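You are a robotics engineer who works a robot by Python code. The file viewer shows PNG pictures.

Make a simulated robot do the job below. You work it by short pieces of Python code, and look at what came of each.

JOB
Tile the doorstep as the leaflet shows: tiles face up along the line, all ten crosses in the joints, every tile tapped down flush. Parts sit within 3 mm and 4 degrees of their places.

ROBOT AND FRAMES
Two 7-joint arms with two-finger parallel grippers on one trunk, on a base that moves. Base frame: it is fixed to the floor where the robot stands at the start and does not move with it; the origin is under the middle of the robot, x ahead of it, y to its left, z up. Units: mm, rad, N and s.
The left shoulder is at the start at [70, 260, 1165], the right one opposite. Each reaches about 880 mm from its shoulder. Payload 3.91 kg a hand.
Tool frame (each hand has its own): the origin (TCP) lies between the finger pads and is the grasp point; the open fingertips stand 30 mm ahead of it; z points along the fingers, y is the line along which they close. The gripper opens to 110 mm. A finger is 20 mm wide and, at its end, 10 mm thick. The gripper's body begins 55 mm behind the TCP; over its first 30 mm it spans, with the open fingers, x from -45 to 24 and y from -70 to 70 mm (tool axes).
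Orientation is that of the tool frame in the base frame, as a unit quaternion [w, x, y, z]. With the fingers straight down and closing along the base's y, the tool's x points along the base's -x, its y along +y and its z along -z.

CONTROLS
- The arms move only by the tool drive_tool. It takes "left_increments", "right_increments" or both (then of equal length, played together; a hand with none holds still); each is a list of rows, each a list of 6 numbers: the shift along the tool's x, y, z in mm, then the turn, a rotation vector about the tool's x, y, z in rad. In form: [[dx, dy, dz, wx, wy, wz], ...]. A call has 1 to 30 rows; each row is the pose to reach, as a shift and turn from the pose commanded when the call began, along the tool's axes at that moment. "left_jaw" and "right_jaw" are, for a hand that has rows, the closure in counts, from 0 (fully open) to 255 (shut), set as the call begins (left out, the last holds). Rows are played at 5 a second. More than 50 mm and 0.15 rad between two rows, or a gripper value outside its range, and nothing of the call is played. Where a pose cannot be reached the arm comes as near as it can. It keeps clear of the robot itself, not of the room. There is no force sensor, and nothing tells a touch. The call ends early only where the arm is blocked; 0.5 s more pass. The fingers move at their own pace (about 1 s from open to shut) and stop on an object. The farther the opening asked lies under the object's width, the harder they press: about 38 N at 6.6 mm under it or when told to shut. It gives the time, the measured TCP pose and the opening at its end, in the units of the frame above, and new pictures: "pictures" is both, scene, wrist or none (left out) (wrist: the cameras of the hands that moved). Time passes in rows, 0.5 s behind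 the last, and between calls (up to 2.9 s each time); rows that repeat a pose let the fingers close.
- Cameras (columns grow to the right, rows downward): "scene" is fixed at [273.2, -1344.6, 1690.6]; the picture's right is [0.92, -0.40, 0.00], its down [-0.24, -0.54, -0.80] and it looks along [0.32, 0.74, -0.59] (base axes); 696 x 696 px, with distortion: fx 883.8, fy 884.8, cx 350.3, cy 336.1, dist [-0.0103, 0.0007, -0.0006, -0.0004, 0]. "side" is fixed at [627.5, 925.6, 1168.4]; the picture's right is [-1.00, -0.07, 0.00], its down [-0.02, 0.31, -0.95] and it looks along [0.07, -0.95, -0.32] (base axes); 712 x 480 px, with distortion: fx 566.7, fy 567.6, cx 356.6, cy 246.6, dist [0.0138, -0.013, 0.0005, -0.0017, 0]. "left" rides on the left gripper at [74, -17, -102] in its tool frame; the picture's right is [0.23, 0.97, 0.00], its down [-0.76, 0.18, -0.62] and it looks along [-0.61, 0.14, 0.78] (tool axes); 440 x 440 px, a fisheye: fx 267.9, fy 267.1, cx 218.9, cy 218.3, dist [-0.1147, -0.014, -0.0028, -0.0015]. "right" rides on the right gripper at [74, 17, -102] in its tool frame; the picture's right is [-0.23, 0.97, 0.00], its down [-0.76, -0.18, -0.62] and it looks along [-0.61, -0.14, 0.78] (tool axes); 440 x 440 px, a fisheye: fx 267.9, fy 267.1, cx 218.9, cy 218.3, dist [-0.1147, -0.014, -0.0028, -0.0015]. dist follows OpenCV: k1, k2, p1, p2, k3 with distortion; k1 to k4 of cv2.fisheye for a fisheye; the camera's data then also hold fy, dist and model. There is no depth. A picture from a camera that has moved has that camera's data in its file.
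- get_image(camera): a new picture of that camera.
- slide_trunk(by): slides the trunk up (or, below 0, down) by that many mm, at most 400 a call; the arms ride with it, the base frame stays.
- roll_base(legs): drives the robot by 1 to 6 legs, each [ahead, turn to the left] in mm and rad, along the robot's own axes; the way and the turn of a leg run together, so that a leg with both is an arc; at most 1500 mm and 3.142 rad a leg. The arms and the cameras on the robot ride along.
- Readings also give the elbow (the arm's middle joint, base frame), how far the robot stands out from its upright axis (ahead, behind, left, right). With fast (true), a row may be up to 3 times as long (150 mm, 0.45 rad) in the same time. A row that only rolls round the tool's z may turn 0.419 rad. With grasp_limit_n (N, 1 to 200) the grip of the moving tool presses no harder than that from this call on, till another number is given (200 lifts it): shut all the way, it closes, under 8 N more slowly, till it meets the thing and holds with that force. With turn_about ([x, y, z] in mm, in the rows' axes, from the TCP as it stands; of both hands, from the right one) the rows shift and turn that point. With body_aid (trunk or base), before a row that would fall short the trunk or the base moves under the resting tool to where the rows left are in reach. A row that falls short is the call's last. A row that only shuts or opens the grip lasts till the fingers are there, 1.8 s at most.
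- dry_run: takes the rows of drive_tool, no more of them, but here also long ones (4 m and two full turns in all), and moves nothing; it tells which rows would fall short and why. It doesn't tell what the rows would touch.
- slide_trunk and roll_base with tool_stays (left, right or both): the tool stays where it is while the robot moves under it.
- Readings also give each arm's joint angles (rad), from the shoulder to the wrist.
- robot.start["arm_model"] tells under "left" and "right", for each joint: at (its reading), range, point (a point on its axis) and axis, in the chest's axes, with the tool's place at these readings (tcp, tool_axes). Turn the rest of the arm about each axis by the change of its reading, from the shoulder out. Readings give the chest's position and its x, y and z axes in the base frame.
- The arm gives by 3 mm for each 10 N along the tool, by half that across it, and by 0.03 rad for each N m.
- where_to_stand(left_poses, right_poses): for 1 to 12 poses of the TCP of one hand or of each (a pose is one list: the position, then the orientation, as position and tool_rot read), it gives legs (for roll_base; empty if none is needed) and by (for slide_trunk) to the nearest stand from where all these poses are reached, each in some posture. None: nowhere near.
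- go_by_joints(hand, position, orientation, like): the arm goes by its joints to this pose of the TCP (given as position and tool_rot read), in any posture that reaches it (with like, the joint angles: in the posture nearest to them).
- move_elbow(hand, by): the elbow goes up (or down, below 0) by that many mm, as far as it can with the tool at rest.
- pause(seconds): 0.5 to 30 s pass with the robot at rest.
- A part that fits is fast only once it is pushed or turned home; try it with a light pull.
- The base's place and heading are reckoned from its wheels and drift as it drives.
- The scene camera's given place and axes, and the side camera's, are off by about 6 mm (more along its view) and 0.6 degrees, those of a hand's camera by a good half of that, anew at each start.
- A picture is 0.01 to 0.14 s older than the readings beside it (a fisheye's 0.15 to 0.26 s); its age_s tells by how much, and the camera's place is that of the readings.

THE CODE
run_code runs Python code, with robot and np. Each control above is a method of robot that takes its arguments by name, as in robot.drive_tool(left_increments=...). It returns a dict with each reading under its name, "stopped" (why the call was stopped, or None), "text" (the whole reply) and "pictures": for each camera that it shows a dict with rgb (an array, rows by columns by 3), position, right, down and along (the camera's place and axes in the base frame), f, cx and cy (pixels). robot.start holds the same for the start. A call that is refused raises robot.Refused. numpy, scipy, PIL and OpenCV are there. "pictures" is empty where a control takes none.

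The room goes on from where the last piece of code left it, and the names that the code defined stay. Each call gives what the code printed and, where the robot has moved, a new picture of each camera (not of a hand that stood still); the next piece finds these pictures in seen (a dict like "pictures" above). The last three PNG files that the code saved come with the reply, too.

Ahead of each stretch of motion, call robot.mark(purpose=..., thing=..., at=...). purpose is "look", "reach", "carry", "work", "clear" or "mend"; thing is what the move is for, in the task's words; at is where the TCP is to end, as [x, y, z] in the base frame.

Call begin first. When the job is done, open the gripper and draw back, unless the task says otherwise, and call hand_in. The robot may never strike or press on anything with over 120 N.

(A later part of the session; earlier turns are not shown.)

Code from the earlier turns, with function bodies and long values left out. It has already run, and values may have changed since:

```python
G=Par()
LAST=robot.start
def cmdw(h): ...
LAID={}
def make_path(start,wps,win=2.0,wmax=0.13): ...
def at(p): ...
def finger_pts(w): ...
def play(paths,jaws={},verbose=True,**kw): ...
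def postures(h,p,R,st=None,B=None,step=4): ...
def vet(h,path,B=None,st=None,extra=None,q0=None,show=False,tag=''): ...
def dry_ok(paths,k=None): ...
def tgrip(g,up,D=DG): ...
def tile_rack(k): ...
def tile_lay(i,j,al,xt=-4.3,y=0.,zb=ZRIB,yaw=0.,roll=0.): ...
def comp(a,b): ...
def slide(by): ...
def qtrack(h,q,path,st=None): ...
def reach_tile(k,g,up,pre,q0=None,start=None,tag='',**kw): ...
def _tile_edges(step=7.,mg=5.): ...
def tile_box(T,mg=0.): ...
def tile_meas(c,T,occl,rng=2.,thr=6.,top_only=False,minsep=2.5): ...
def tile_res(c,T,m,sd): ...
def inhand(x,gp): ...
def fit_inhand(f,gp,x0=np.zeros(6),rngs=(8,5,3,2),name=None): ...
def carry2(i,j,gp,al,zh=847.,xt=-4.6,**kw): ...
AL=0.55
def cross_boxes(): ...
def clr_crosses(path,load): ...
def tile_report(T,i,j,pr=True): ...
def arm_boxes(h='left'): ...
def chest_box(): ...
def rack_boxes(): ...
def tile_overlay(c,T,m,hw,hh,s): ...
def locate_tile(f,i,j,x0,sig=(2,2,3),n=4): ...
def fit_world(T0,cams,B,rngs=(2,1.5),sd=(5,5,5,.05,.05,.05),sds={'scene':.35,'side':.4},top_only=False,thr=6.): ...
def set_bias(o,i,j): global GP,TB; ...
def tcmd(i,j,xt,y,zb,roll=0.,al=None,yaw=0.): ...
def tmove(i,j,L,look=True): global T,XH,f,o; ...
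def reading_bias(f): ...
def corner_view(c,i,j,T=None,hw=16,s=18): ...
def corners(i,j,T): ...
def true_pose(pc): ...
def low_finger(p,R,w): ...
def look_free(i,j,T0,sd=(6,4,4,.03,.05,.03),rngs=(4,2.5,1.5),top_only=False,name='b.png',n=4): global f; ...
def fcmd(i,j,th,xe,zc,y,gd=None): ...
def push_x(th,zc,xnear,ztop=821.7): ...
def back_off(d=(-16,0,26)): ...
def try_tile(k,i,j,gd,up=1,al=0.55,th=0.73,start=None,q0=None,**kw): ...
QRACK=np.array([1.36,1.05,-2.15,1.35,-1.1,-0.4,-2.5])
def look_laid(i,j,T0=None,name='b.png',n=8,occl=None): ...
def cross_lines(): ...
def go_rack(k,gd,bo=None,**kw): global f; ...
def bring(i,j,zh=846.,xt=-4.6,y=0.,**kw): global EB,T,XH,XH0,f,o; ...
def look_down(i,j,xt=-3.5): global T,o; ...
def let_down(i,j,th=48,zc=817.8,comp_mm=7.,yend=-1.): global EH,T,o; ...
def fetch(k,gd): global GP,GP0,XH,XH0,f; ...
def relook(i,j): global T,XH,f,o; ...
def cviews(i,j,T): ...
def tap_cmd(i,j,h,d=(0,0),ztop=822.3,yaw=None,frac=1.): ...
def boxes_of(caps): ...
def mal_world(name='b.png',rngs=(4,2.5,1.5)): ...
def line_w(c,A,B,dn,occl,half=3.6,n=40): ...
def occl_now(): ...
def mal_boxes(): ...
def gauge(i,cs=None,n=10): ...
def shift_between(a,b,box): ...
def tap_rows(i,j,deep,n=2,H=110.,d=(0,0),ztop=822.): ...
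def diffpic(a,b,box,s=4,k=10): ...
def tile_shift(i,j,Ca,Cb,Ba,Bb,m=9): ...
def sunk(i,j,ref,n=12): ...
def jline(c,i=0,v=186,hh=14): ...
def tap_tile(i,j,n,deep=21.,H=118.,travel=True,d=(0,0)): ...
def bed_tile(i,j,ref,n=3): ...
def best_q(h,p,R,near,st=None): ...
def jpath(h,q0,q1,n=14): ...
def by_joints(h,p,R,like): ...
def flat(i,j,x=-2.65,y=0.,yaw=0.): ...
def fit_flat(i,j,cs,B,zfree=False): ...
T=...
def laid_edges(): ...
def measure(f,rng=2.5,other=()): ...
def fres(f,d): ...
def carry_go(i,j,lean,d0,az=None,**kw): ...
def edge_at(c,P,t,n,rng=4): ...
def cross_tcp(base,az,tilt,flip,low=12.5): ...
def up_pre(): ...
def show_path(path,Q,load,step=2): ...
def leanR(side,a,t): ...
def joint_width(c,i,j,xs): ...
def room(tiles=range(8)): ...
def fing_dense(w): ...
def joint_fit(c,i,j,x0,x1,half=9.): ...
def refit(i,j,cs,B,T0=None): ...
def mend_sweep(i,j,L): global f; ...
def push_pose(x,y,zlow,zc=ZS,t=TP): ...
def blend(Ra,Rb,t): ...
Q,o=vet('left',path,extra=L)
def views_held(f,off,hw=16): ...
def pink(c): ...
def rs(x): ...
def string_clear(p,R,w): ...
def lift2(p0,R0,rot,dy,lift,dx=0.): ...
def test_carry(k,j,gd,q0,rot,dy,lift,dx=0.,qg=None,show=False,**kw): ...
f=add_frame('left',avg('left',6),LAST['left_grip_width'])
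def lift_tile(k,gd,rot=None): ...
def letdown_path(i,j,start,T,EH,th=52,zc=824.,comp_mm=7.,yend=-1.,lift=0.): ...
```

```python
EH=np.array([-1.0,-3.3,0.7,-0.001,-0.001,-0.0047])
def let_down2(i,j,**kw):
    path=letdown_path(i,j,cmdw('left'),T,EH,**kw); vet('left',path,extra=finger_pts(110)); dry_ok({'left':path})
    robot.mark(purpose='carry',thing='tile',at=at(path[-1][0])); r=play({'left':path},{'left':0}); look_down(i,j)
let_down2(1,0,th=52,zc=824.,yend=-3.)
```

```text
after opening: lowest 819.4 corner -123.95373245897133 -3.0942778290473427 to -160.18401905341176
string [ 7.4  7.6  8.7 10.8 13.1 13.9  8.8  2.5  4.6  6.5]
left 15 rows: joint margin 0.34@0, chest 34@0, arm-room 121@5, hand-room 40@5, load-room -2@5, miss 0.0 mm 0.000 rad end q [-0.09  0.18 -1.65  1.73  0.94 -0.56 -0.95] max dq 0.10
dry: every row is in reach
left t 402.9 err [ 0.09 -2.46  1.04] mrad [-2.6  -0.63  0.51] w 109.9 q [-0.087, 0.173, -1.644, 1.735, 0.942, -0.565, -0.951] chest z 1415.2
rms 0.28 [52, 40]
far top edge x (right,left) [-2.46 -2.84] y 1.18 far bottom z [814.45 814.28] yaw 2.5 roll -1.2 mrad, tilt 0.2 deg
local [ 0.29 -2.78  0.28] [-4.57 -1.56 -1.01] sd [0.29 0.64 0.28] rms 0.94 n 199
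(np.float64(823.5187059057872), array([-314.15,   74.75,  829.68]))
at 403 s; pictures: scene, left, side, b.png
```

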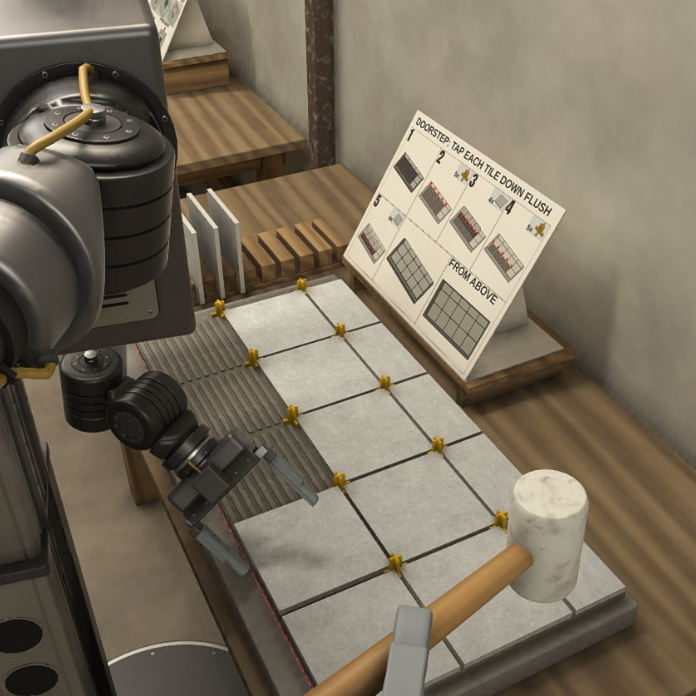

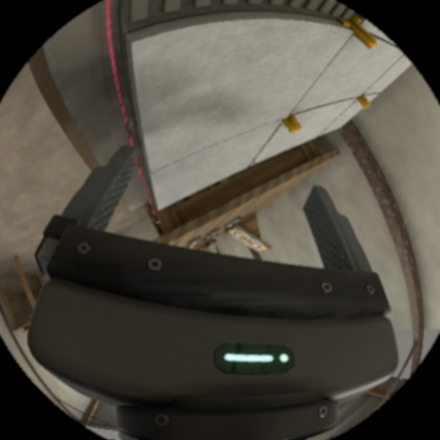

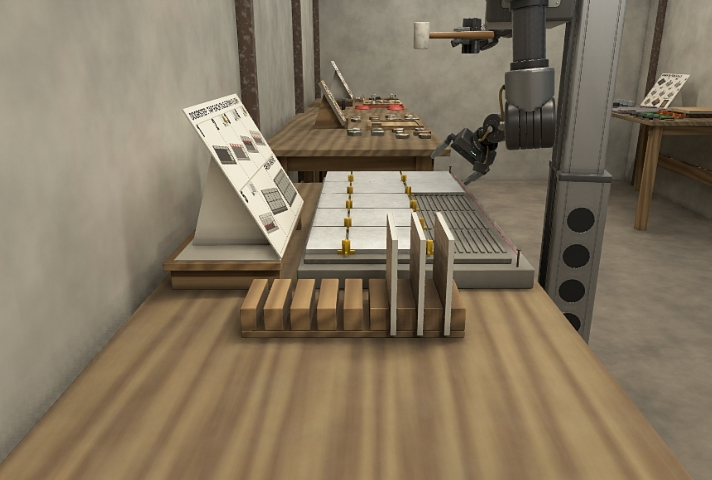

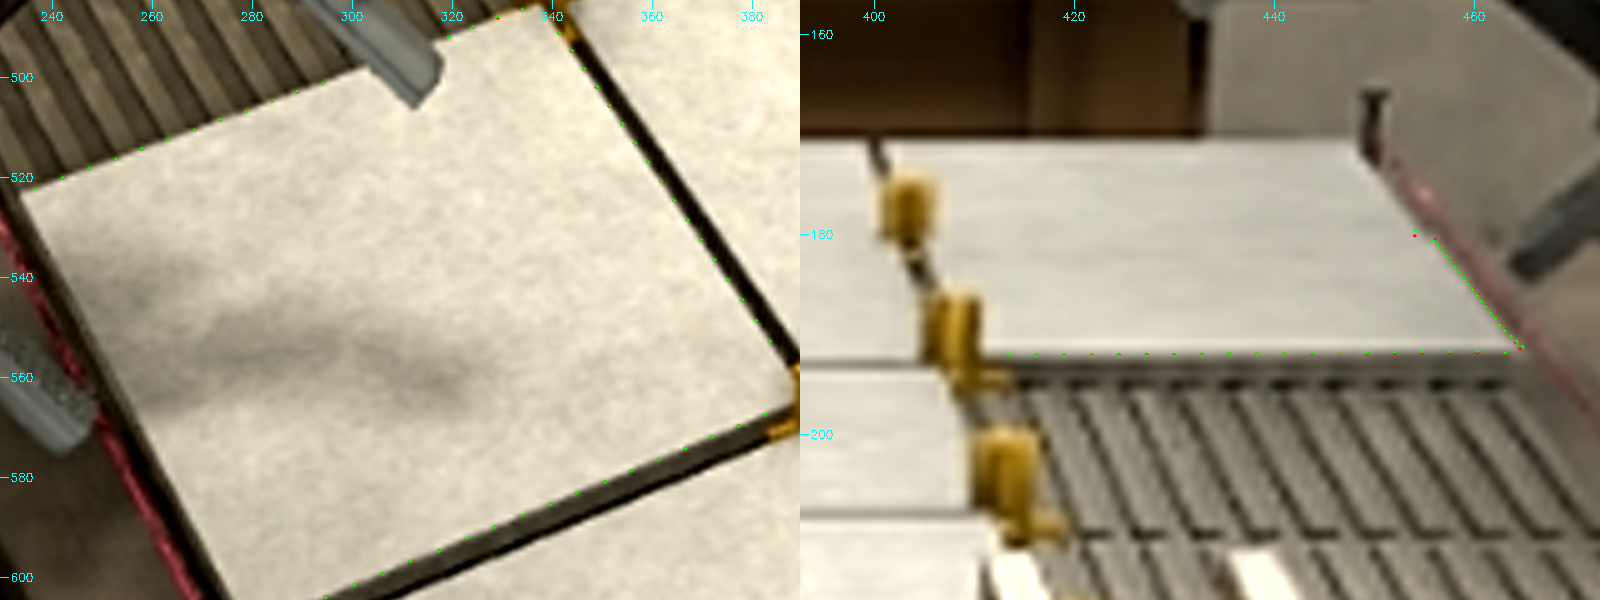

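```python
LAID[1,0]=T; cviews(1,0,T)
K,GD_next=2,30
bo=back_off((-6,0,34)); Qb,ob=vet('left',bo,extra=finger_pts(110)); print([round(string_clear(p+EH[:3],R,110),1) for p,R in bo])
path,Q,pg,Rg=reach_tile(K,np.radians(GD_next),1,[],qg=QRACK,ntry=1,extraB=cross_lines(),start=bo[-1],q0=Qb[-1]); show_path(path,Q,finger_pts(60))
qg=qtrack('left',Q[-1],make_path(path[-1],[(pg,Rg,20)]))[0][-1]
for t in (comp(tile_lay(1,1,AL),tgrip(np.radians(30),1)),): postures('left',*t,B=room([0,1]),step=3)
```

```text
left 3 rows: joint margin 0.43@2, chest 42@2, arm-room 149@0, hand-room 61@0, load-room 16@0, miss 0.0 mm 0.000 rad end q [-0.12  0.17 -1.65  1.85  1.03 -0.61 -1.1 ] max dq 0.08
[np.float64(11.7), np.float64(29.1), np.float64(38.4)]
cost 0.57 left 30 rows: joint margin 0.26@27, chest 44@0, arm-room 142@8, hand-room 74@4, load-room 21@29, miss 0.0 mm 0.000 rad end q [ 1.3   1.38 -2.12  1.84 -1.13 -0.67 -2.42] max dq 0.13
[[  -0.1     0.18   -1.66    1.86    1.02   -0.62   -1.12  461.87 -631.28  919.56   88.01   50.76  132.74]
 [  -0.01    0.28   -1.69    1.9     0.94   -0.64   -1.2   484.43 -609.35  913.64   77.62   42.8   112.6 ]
 [   0.1     0.38   -1.72    1.95    0.84   -0.66   -1.3   510.31 -582.11  909.37   73.97   37.79   76.99]
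 [   0.22    0.49   -1.76    1.99    0.74   -0.67   -1.39  537.27 -551.93  907.85   76.22   37.08   43.42]
 [   0.34    0.6    -1.8     2.03    0.62   -0.68   -1.49  566.96 -518.17  908.78   75.96   37.26   43.48]
 [   0.46    0.7    -1.83    2.06    0.5    -0.68   -1.59  598.41 -478.73  909.15   79.96   39.18   48.13]
 [   0.57    0.8    -1.87    2.07    0.35   -0.67   -1.68  619.65 -433.41  904.     84.18   37.52   48.4 ]
 [   0.69    0.9    -1.92    2.07    0.18   -0.67   -1.76  634.04 -380.37  897.66   91.25   36.02   48.41]
 [   0.8     1.     -1.97    2.08   -0.01   -0.66   -1.85  645.18 -320.16  895.52   99.25   39.33   58.34]
 [   0.92    1.09   -2.01    2.08   -0.22   -0.64   -1.94  654.02 -254.03  900.42  114.58   47.01   43.82]
 [   1.05    1.19   -2.04    2.07   -0.45   -0.63   -2.04  660.19 -180.98  913.02  133.5    55.94   75.62]
 [   1.17    1.28   -2.07    2.04   -0.7    -0.62   -2.14  661.52  -99.19  934.29  101.63   76.97   71.91]
 [   1.28    1.36   -2.08    2.     -0.95   -0.63   -2.25  654.99  -17.33  962.05   95.3    22.02  116.61]
 [   1.36    1.42   -2.08    1.93   -1.19   -0.65   -2.36  637.56   58.98  992.9   106.82   37.51  191.9 ]
 [   1.31    1.39   -2.11    1.85   -1.15   -0.66   -2.42  629.84   82.86  978.05   91.19   24.57  204.14]]
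[-0.99 -0.37  0.08  1.86 -0.58  0.05 -1.84] elbow [ 100. -375. 1198.] mg 0.03 chest -67 room 150
[-0.99 -0.23 -0.1   1.88 -0.36  0.07 -1.76] elbow [  94. -329. 1190.] mg 0.16 chest -36 room 150
[-0.97 -0.1  -0.28  1.88 -0.15  0.09 -1.69] elbow [  98. -285. 1179.] mg 0.18 chest -5 room 150
[-0.92  0.03 -0.45  1.88  0.07  0.09 -1.61] elbow [ 112. -243. 1165.] mg 0.23 chest 26 room 150
[-0.85  0.15 -0.64  1.88  0.29  0.08 -1.53] elbow [ 134. -206. 1148.] mg 0.30 chest 44 room 150
[-0.75  0.25 -0.84  1.87  0.51  0.06 -1.46] elbow [ 165. -176. 1130.] mg 0.40 chest 59 room 150
[-0.63  0.33 -1.06  1.86  0.73  0.02 -1.39] elbow [ 203. -154. 1111.] mg 0.52 chest 71 room 150
[-0.49  0.38 -1.29  1.84  0.95 -0.03 -1.31] elbow [ 246. -143. 1093.] mg 0.52 chest 78 room 150
[-0.34  0.4  -1.55  1.81  1.17 -0.1  -1.25] elbow [ 292. -142. 1076.] mg 0.30 chest 81 room 150
[-0.18  0.39 -1.81  1.78  1.39 -0.19 -1.19] elbow [ 338. -153. 1061.] mg 0.08 chest 79 room 150
at 403 s; pictures: c.png
```

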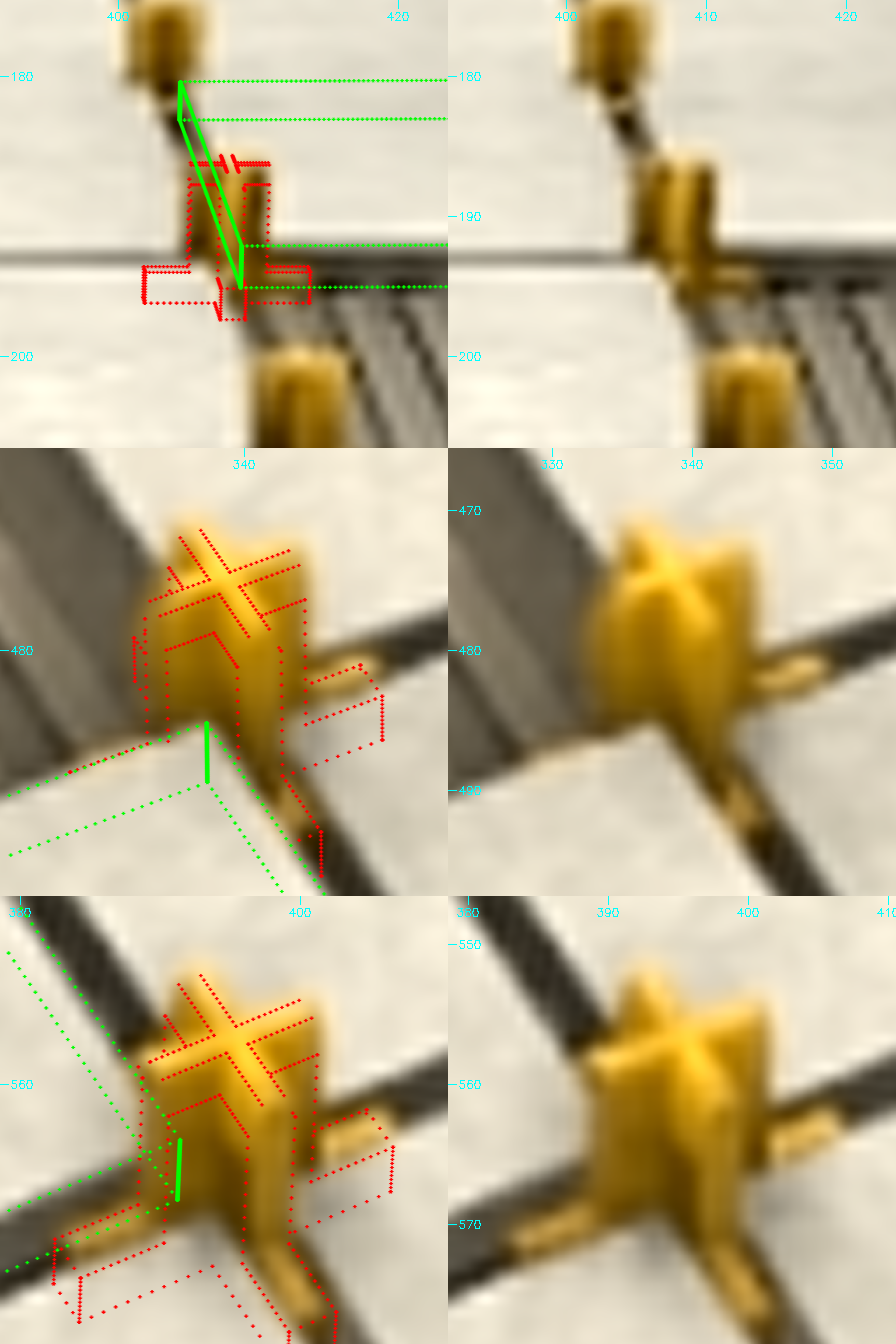

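```python
K,GD=2,30
go_rack(K,GD,bo)
```

```text
cost 0.57 left 29 rows: joint margin 0.25@26, chest 45@0, arm-room 141@7, hand-room 75@4, load-room 20@24, miss 0.0 mm 0.000 rad end q [ 1.27  1.39 -2.08  1.84 -1.14 -0.67 -2.43] max dq 0.13
dry: every row is in reach
[38. 30. 24. 29. 36. 44. 42. 43. 50. 50. 48. 45. 43. 41. 41. 42. 45. 49. 53. 60. 69. 73. 70. 27. 20. 38. 39. 26. 20.]
left t 410.1 err [ 3.81 -0.36 -1.12] mrad [-3.19 -0.74 -2.41] w 25.4 q [1.314, 1.377, -2.133, 1.836, -1.127, -0.661, -2.419] chest z 1414.9
local [ 4.57 -1.9   2.88] [-3.21  0.33 -0.85] sd [0.14 0.34 0.33] rms 0.35 n 83
at 410 s; pictures: scene, left, side, a.png
```

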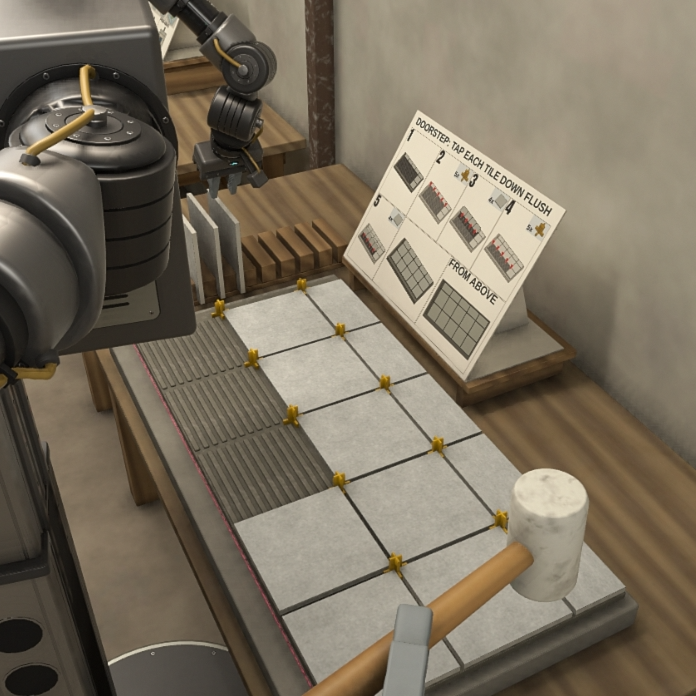

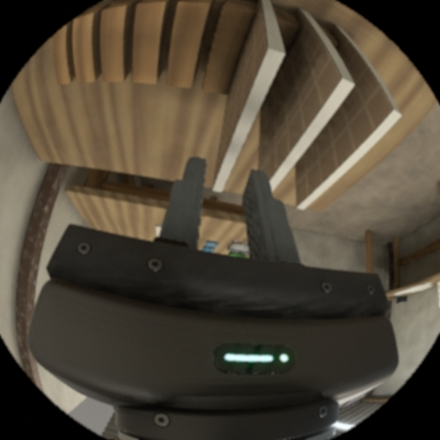

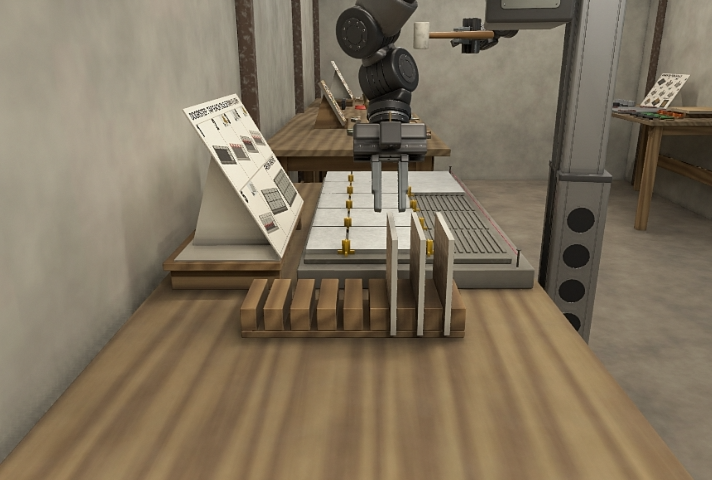

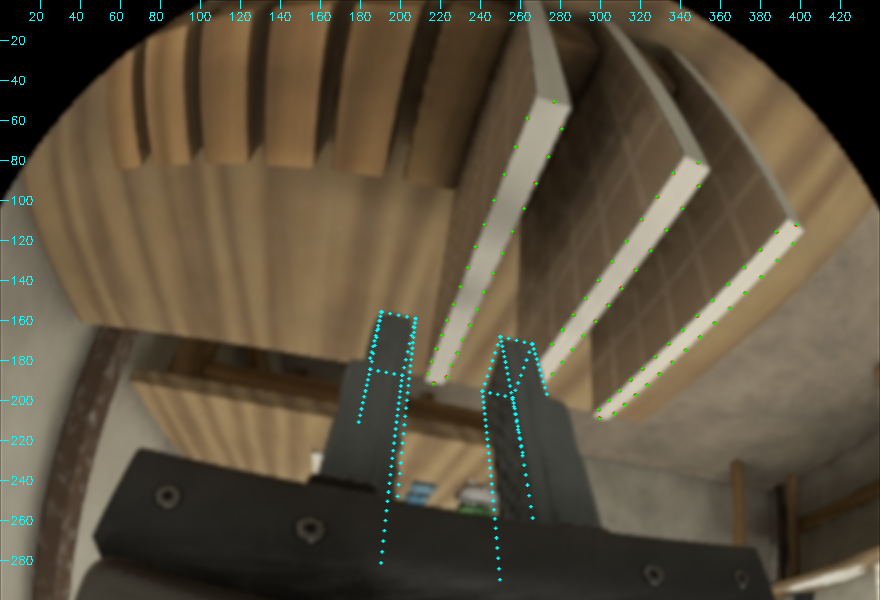

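```python
pg,Rg=comp(tile_rack(K),tgrip(np.radians(GD),1)); qg=qtrack('left',LAST['left_joint angles'],make_path(cmdw('left'),[(pg,Rg,20)]))[0][-1]
QL1=np.array([-0.3,.4,-1.5,1.8,1.05,-.1,-1.25])
for L_ in[(-0.45,-170,95,0),(-0.45,-160,92,25)]:
    _=test_carry(K,1,GD,qg,*L_,qg=QL1,show=True)
```

```text
cost 0.57 left 34 rows: joint margin 0.14@31, chest 83@33, arm-room 122@0, hand-room 37@0, load-room -20@1, miss 0.0 mm 0.000 rad end q [-0.28  0.42 -1.68  1.93  1.3  -0.16 -1.34] max dq 0.19
   twist 0.50 room 40 crosses 32
[[   1.19    1.29   -2.18    1.72   -0.95   -0.65   -2.45  629.84   82.86  923.57  -22.44  115.41    0.  ]
 [   1.29    1.37   -2.14    1.82   -1.07   -0.65   -2.44  629.98   80.76  961.09    2.8   111.68    0.02]
 [   1.44    1.49   -2.05    1.99   -1.22   -0.51   -2.44  632.86   39.36 1012.6    40.13   79.87    0.19]
 [   1.47    1.43   -2.01    2.17   -1.25   -0.39   -2.23  638.86  -48.53 1029.21   43.3    75.5     0.37]
 [   1.47    1.39   -2.      2.24   -1.22   -0.26   -2.04  620.4  -100.84 1031.02   41.73   44.33    0.48]
 [   1.42    1.39   -2.02    2.24   -1.16   -0.09   -1.88  576.25 -128.84 1023.2    40.1    55.47    0.5 ]
 [   1.31    1.36   -2.06    2.23   -1.      0.04   -1.75  533.97 -172.65 1009.98   40.79   74.75    0.49]
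 [   1.13    1.3    -2.1     2.22   -0.7     0.1    -1.66  497.04 -236.79  990.41   41.34   98.92    0.49]
 [   0.9     1.21   -2.11    2.21   -0.33    0.09   -1.64  470.65 -305.44  975.38   50.92  108.82    0.49]
 [   0.67    1.11   -2.09    2.19    0.03    0.06   -1.65  460.57 -365.71  968.35   62.38  124.78    0.48]
 [   0.44    1.     -2.04    2.17    0.36    0.01   -1.67  460.1  -412.15  966.33   76.18  106.68    0.44]
 [   0.25    0.89   -1.98    2.15    0.63   -0.03   -1.66  461.77 -444.17  966.59   85.72   95.68    0.36]
 [   0.08    0.77   -1.91    2.13    0.85   -0.07   -1.63  463.21 -465.09  967.47   89.37   84.97    0.25]
 [  -0.06    0.66   -1.84    2.11    1.03   -0.11   -1.59  463.36 -477.77  968.16   87.12   74.1     0.15]
 [  -0.19    0.54   -1.77    2.1     1.19   -0.14   -1.55  461.14 -483.65  968.07   79.17   61.78    0.06]
 [  -0.28    0.44   -1.7     2.07    1.32   -0.16   -1.49  456.11 -484.12  962.22   62.7    44.31    0.01]
 [  -0.28    0.42   -1.68    1.95    1.31   -0.16   -1.36  455.27 -484.07  932.02   30.69   12.31    0.  ]]
cost 0.59 left 34 rows: joint margin 0.15@31, chest 83@33, arm-room 122@0, hand-room 37@0, load-room -21@1, miss 0.0 mm 0.000 rad end q [-0.28  0.42 -1.68  1.93  1.3  -0.16 -1.34] max dq 0.18
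   twist 0.50 room 37 crosses 27
[[   1.19    1.29   -2.18    1.72   -0.95   -0.65   -2.45  629.84   82.86  923.53  -22.4   115.41    0.  ]
 [   1.29    1.37   -2.15    1.81   -1.07   -0.65   -2.44  630.46   81.    960.36    2.11  111.66    0.02]
 [   1.43    1.48   -2.05    1.96   -1.21   -0.49   -2.45  640.6    42.57 1009.87   39.55   73.22    0.19]
 [   1.48    1.41   -2.      2.09   -1.23   -0.36   -2.29  658.26  -41.56 1026.61   51.85   59.65    0.37]
 [   1.46    1.38   -1.99    2.16   -1.21   -0.21   -2.11  631.74  -93.68 1026.54   37.63   49.      0.48]
 [   1.41    1.37   -2.02    2.2    -1.17   -0.05   -1.94  577.51 -126.23 1019.78   38.41   54.68    0.5 ]
 [   1.3     1.34   -2.06    2.22   -1.01    0.07   -1.78  531.3  -173.19 1007.78   40.73   80.28    0.49]
 [   1.12    1.29   -2.09    2.22   -0.71    0.1    -1.68  495.75 -236.66  988.92   40.4    99.8     0.49]
 [   0.9     1.21   -2.1     2.2    -0.35    0.08   -1.62  475.06 -302.5   972.11   43.54  100.16    0.49]
 [   0.68    1.12   -2.07    2.18    0.      0.03   -1.61  468.54 -360.75  961.87   49.59  114.19    0.47]
 [   0.46    1.01   -2.03    2.16    0.32   -0.03   -1.6   468.1  -406.12  957.46   59.36   89.5     0.43]
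 [   0.27    0.9    -1.97    2.14    0.59   -0.07   -1.59  468.56 -438.89  957.11   68.66   77.15    0.34]
 [   0.1     0.79   -1.9     2.12    0.82   -0.11   -1.57  468.35 -461.57  959.11   75.21   69.99    0.24]
 [  -0.05    0.67   -1.83    2.11    1.01   -0.13   -1.55  466.73 -475.97  962.16   77.51   64.05    0.14]
 [  -0.18    0.54   -1.76    2.1     1.18   -0.15   -1.53  462.7  -483.04  965.02   74.39   56.9     0.05]
 [  -0.29    0.44   -1.7     2.07    1.31   -0.16   -1.49  456.28 -484.03  961.66   61.87   43.48    0.01]
 [  -0.28    0.42   -1.68    1.95    1.3    -0.16   -1.36  455.27 -484.07  931.96   30.63   12.25    0.  ]]
at 410 s; pictures: none, as the robot has not moved
```

```python
fetch(K,GD)
QLAY=np.array([-0.5,.38,-1.3,1.84,.95,-.03,-1.3]); TB0=dict(xt=-1.2,y=-3.5,zb=-1.5,yaw=-0.004)
bring(1,1,y=0.7)
```

```text
left 5 rows: joint margin 0.36@0, chest 187@4, arm-room 112@4, hand-room 32@4, load-room 2@4, miss 0.0 mm 0.000 rad end q [ 1.18  1.28 -2.18  1.71 -0.92 -0.66 -2.45] max dq 0.06
left t 412.3 err [ 1.6  -0.    2.02] mrad [-2.64 -1.05 -0.3 ] w 8.6 q [1.171, 1.286, -2.164, 1.709, -0.932, -0.654, -2.461] chest z 1414.9
local [ 4.45 -0.41  1.  ] [-1.77 -2.66 -0.04] sd [0.22 0.37 0.28] rms 0.45 n 33
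grip [-72.48   6.02  -0.41] nominal [-72.93   6.92   0.  ] turn [-0.56  2.92 -0.28]
left 9 rows: joint margin 0.22@6, chest 188@0, arm-room 119@0, hand-room 35@0, load-room -23@1, miss 0.0 mm 0.000 rad end q [ 1.46  1.4  -1.98  2.24 -1.23 -0.37 -2.15] max dq 0.10
[-21. -23.  -0.  24.  36.  36.  37.  43.  45.] [119. 119. 116. 100.  83.  83.  79.  74.  72.]
dry: every row is in reach
left t 414.6 err [-1.09  0.07  0.2 ] mrad [ 3.92  2.31 -3.22] w 8.6 q [1.408, 1.405, -1.93, 2.239, -1.236, -0.38, -2.152] chest z 1418.3
in hand [-1.72  1.57 -0.28] [ 3.73  2.8  -2.34] sd [0.59 0.4  0.17] [1.44 1.24 3.52] rms 0.61 n 75
cost 0.55 left 27 rows: joint margin 0.18@24, chest 84@26, arm-room 150@17, hand-room 87@26, load-room 30@26, miss 0.0 mm 0.000 rad end q [-0.3   0.42 -1.64  1.93  1.26 -0.14 -1.34] max dq 0.17
twist 0.50 room 36 crosses [68. 64. 60. 55. 45. 29. 14.  8.]
dry: every row is in reach
left t 420.4 err [ 0.82 -2.2  -0.79] mrad [-1.27  5.7  -3.88] w 8.6 q [-0.368, 0.422, -1.531, 1.943, 1.168, -0.122, -1.358] chest z 1417.2
in hand [-2.07  1.68 -0.19] [ 1.4   2.28 -6.53] sd [0.6  0.41 0.16] [1.32 1.21 3.51] rms 0.63 n 79
hand error [ 0.44 -2.82 -1.06] [-4.3   2.65 -6.66] in hand [-1.88  1.67 -0.2 ] [ 0.8   3.4  -0.38] rms 0.70 [91, 85] 42
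far top edge x (right,left) [-4.58 -4.27] y 1.06 far bottom z [846.77 846.18] yaw -2.0 roll -4.0 mrad, tilt 31.8 deg
{'xt': -1.0644, 'y': -3.1444, 'zb': -0.9583, 'yaw': -0.006, 'roll': -0.004}
at 420 s; pictures: scene, left, side, b.png, a.png
```

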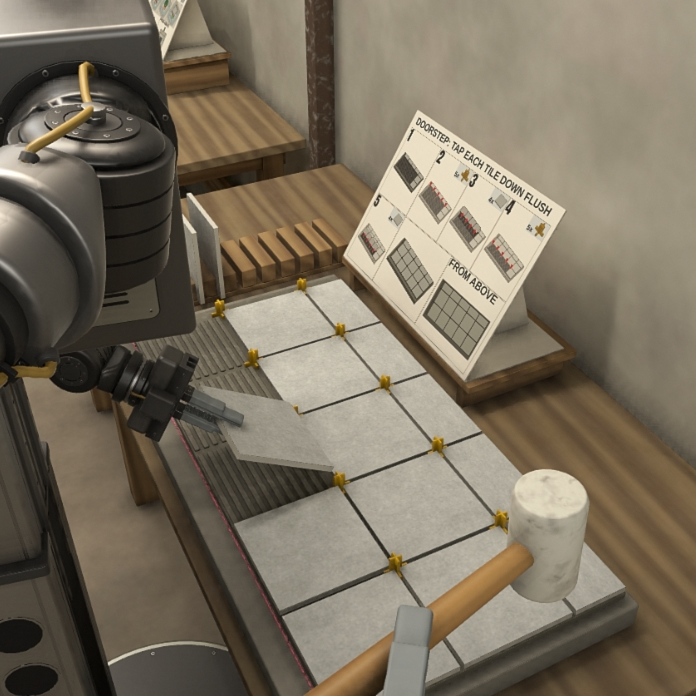

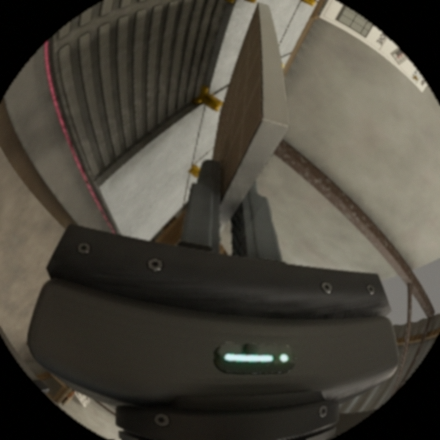

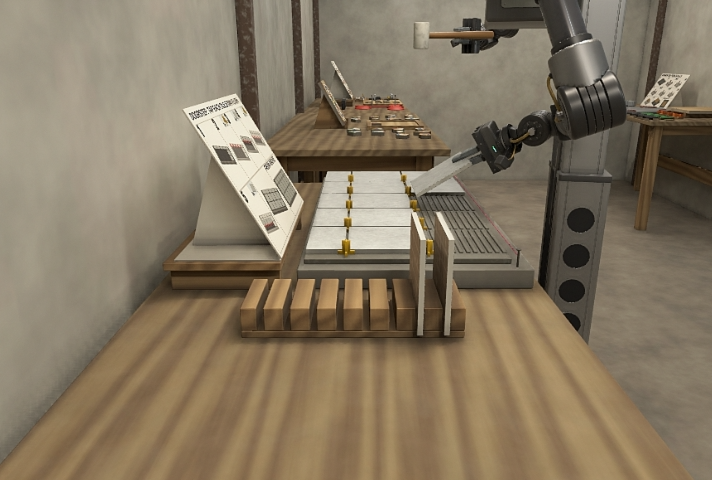

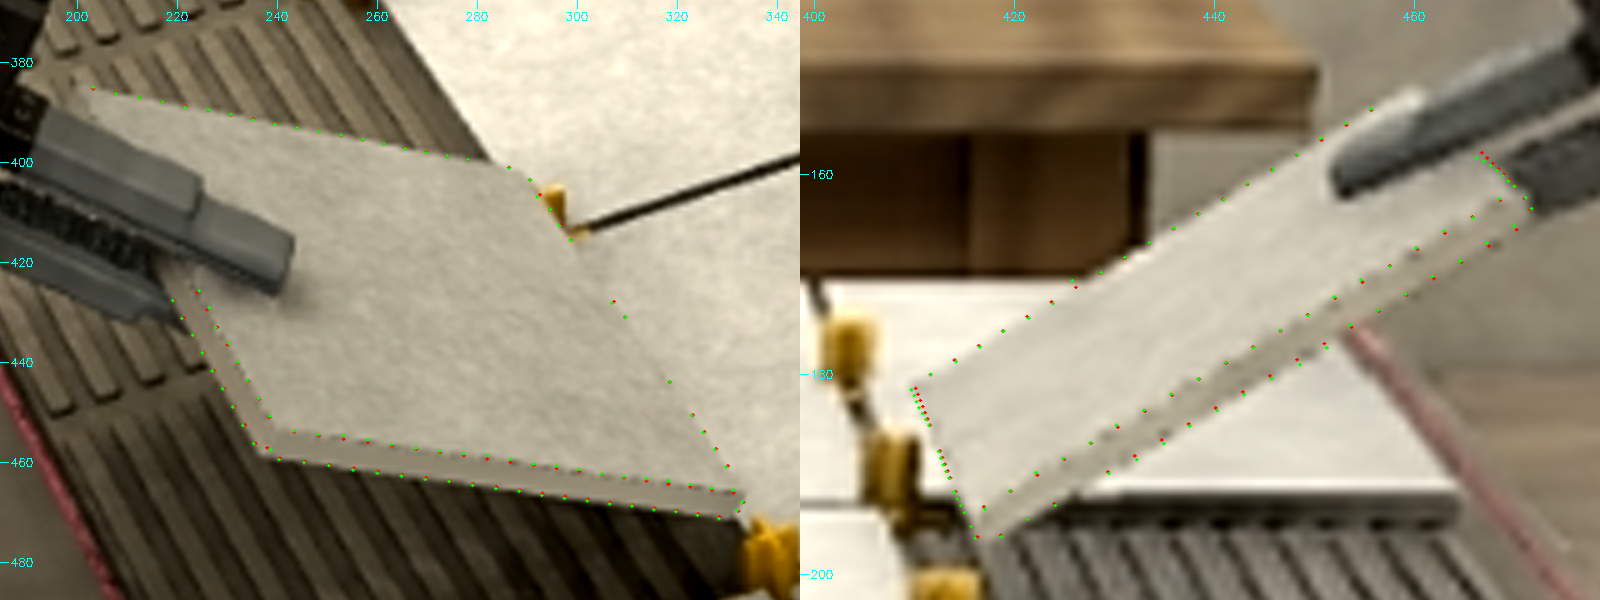

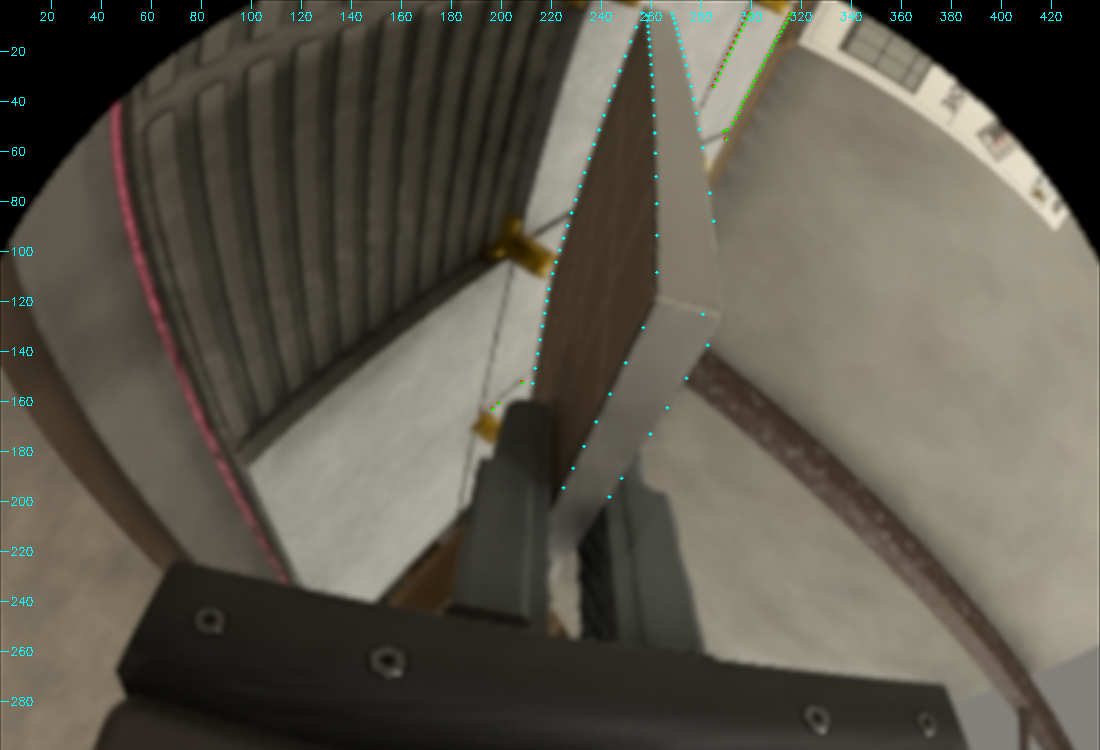

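```python
EHf=G.v[f['key']].copy()
tmove(1,1,[(-4.1,0.8,843),(-3.8,0.75,838.5),(-3.8,0.75,834),(-3.8,0.75,829),(-3.7,0.75,824),(-3.6,0.75,821)]); cviews(1,1,T)
```

```text
left t 422.0 err [-0.06 -1.06 -0.17] mrad [-0.76  1.25 -7.68] w 8.6 q [-0.358, 0.412, -1.513, 1.845, 1.141, -0.103, -1.279] chest z 1417.1
hand error [-0.52 -1.09  1.06] [ -6.99   1.55 -11.49] in hand [-1.36  1.11 -0.14] [ 2.32  3.49 -0.28] rms 0.71 [94, 80] 55
far top edge x (right,left) [-4.31 -3.48] y 1.19 far bottom z [823.06 822.84] yaw -5.5 roll -1.4 mrad, tilt 31.7 deg
at 422 s; pictures: scene, left, side, b.png, a.png, c.png
```

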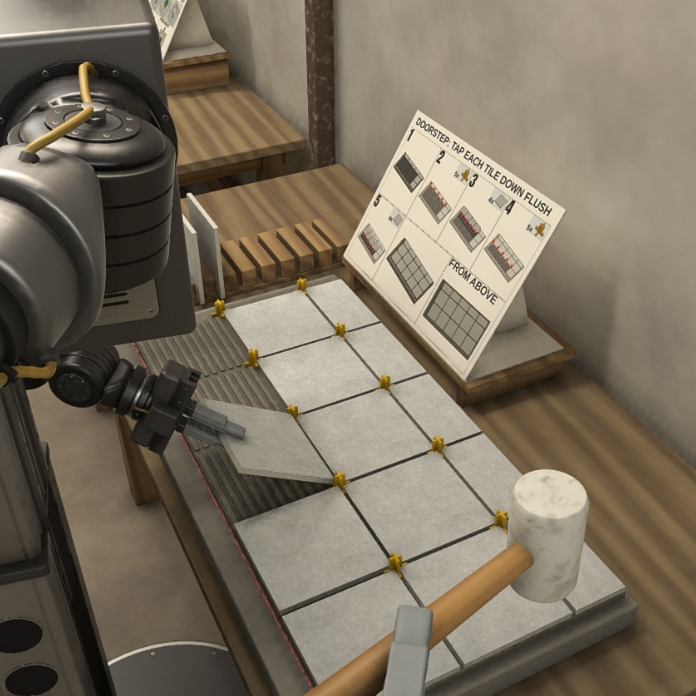

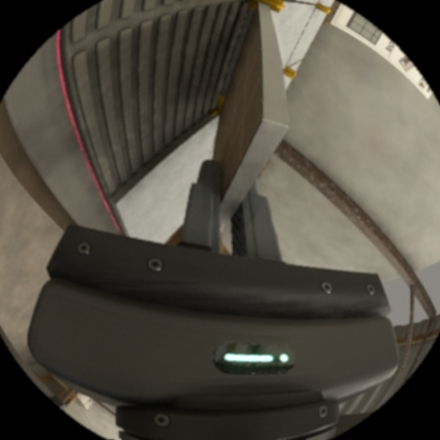

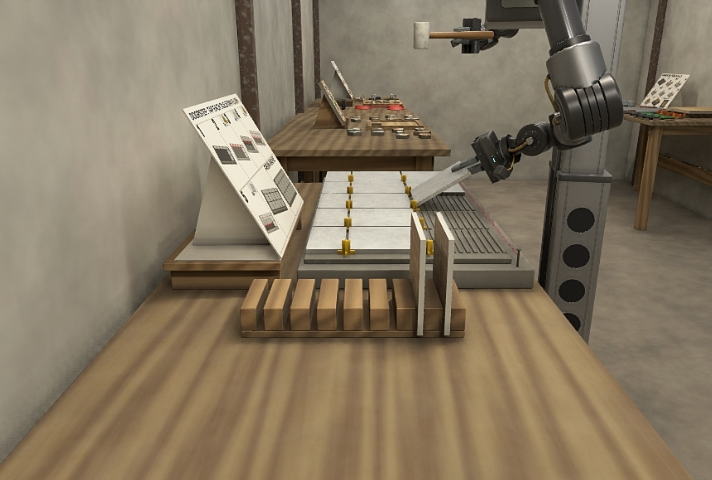

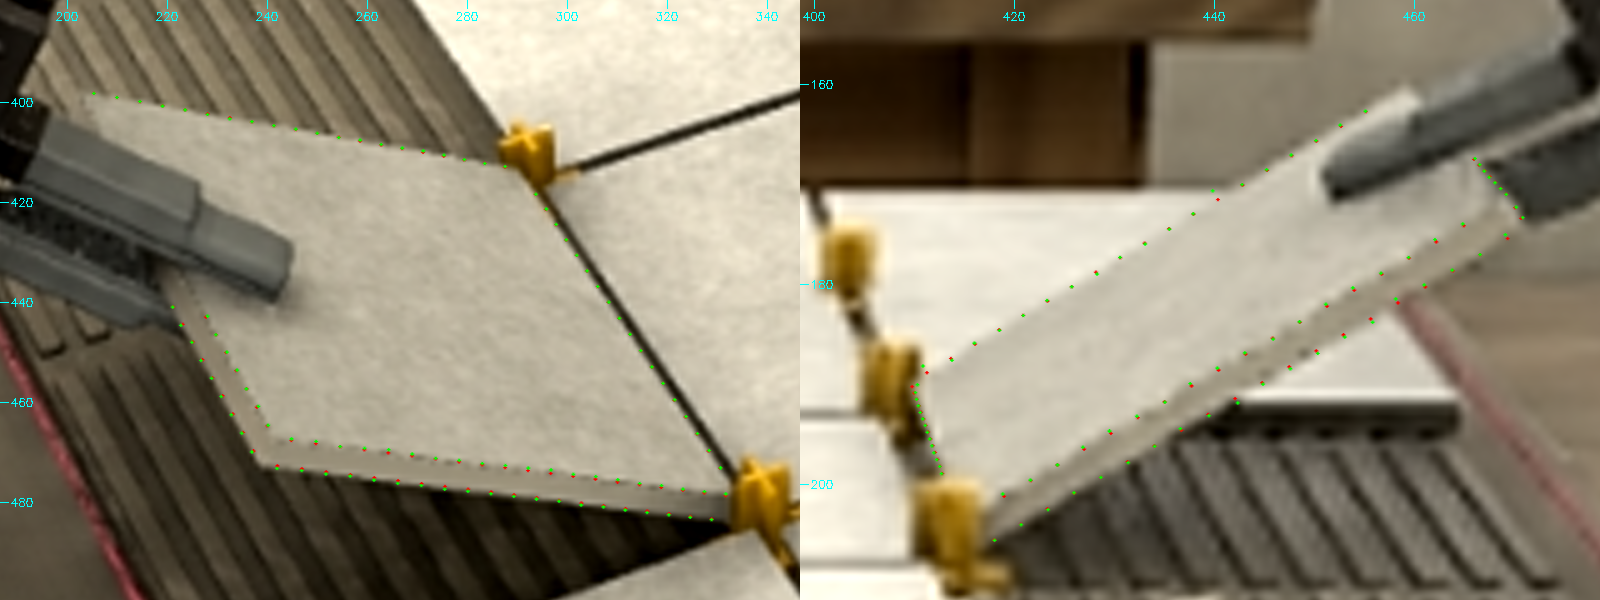

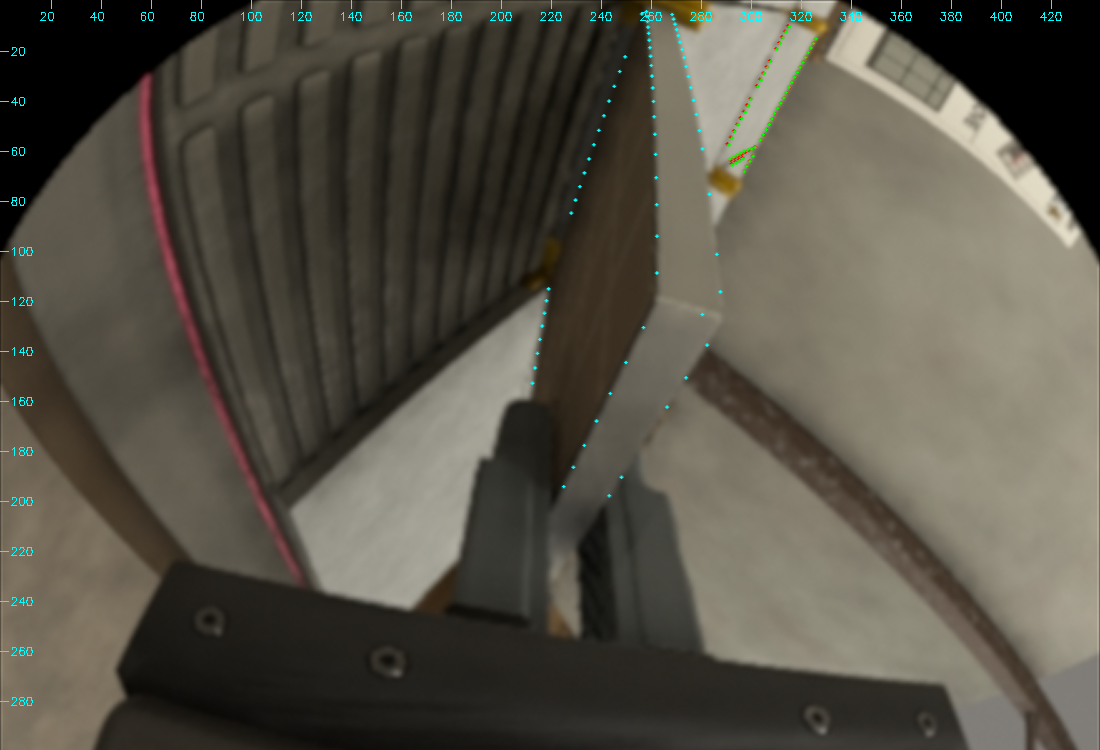

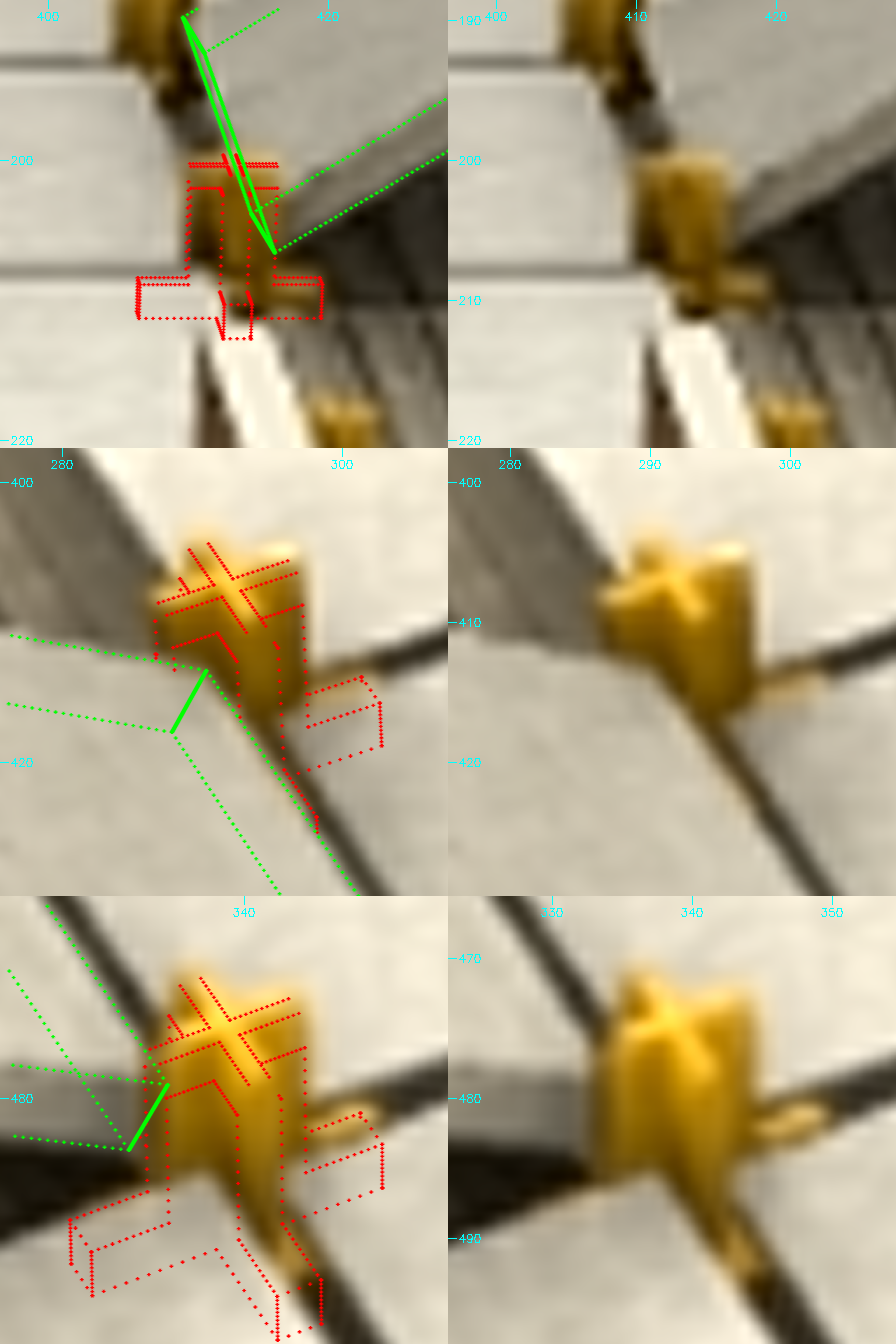

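```python
set_bias(o,1,1); TB['zb']-=0.7; TB['yaw']+=0.001
tmove(1,1,[(-3.7,0.8,820),(-3.4,0.7,817.3),(-3.0,0.7,815.6),(-2.9,0.7,815.0)]); cviews(1,1,T)
```

```text
{'xt': -1.3944, 'y': -2.7026, 'zb': 1.0557, 'yaw': -0.0116, 'roll': -0.0054}
left t 423.1 err [ 0.44 -1.58  1.13] mrad [-0.49  3.41  0.28] w 8.6 q [-0.358, 0.394, -1.503, 1.812, 1.143, -0.099, -1.26] chest z 1417.2
hand error [-0.52 -1.76  1.27] [-3.89  5.02 -1.25] in hand [-1.38  0.8  -0.05] [ 2.06  0.52 -2.82] rms 0.74 [90, 75] 61
far top edge x (right,left) [-2.31 -3.39] y 0.92 far bottom z [815.71 815.98] yaw 7.2 roll 1.8 mrad, tilt 31.7 deg
at 423 s; pictures: scene, left, side, b.png, a.png, c.png
```

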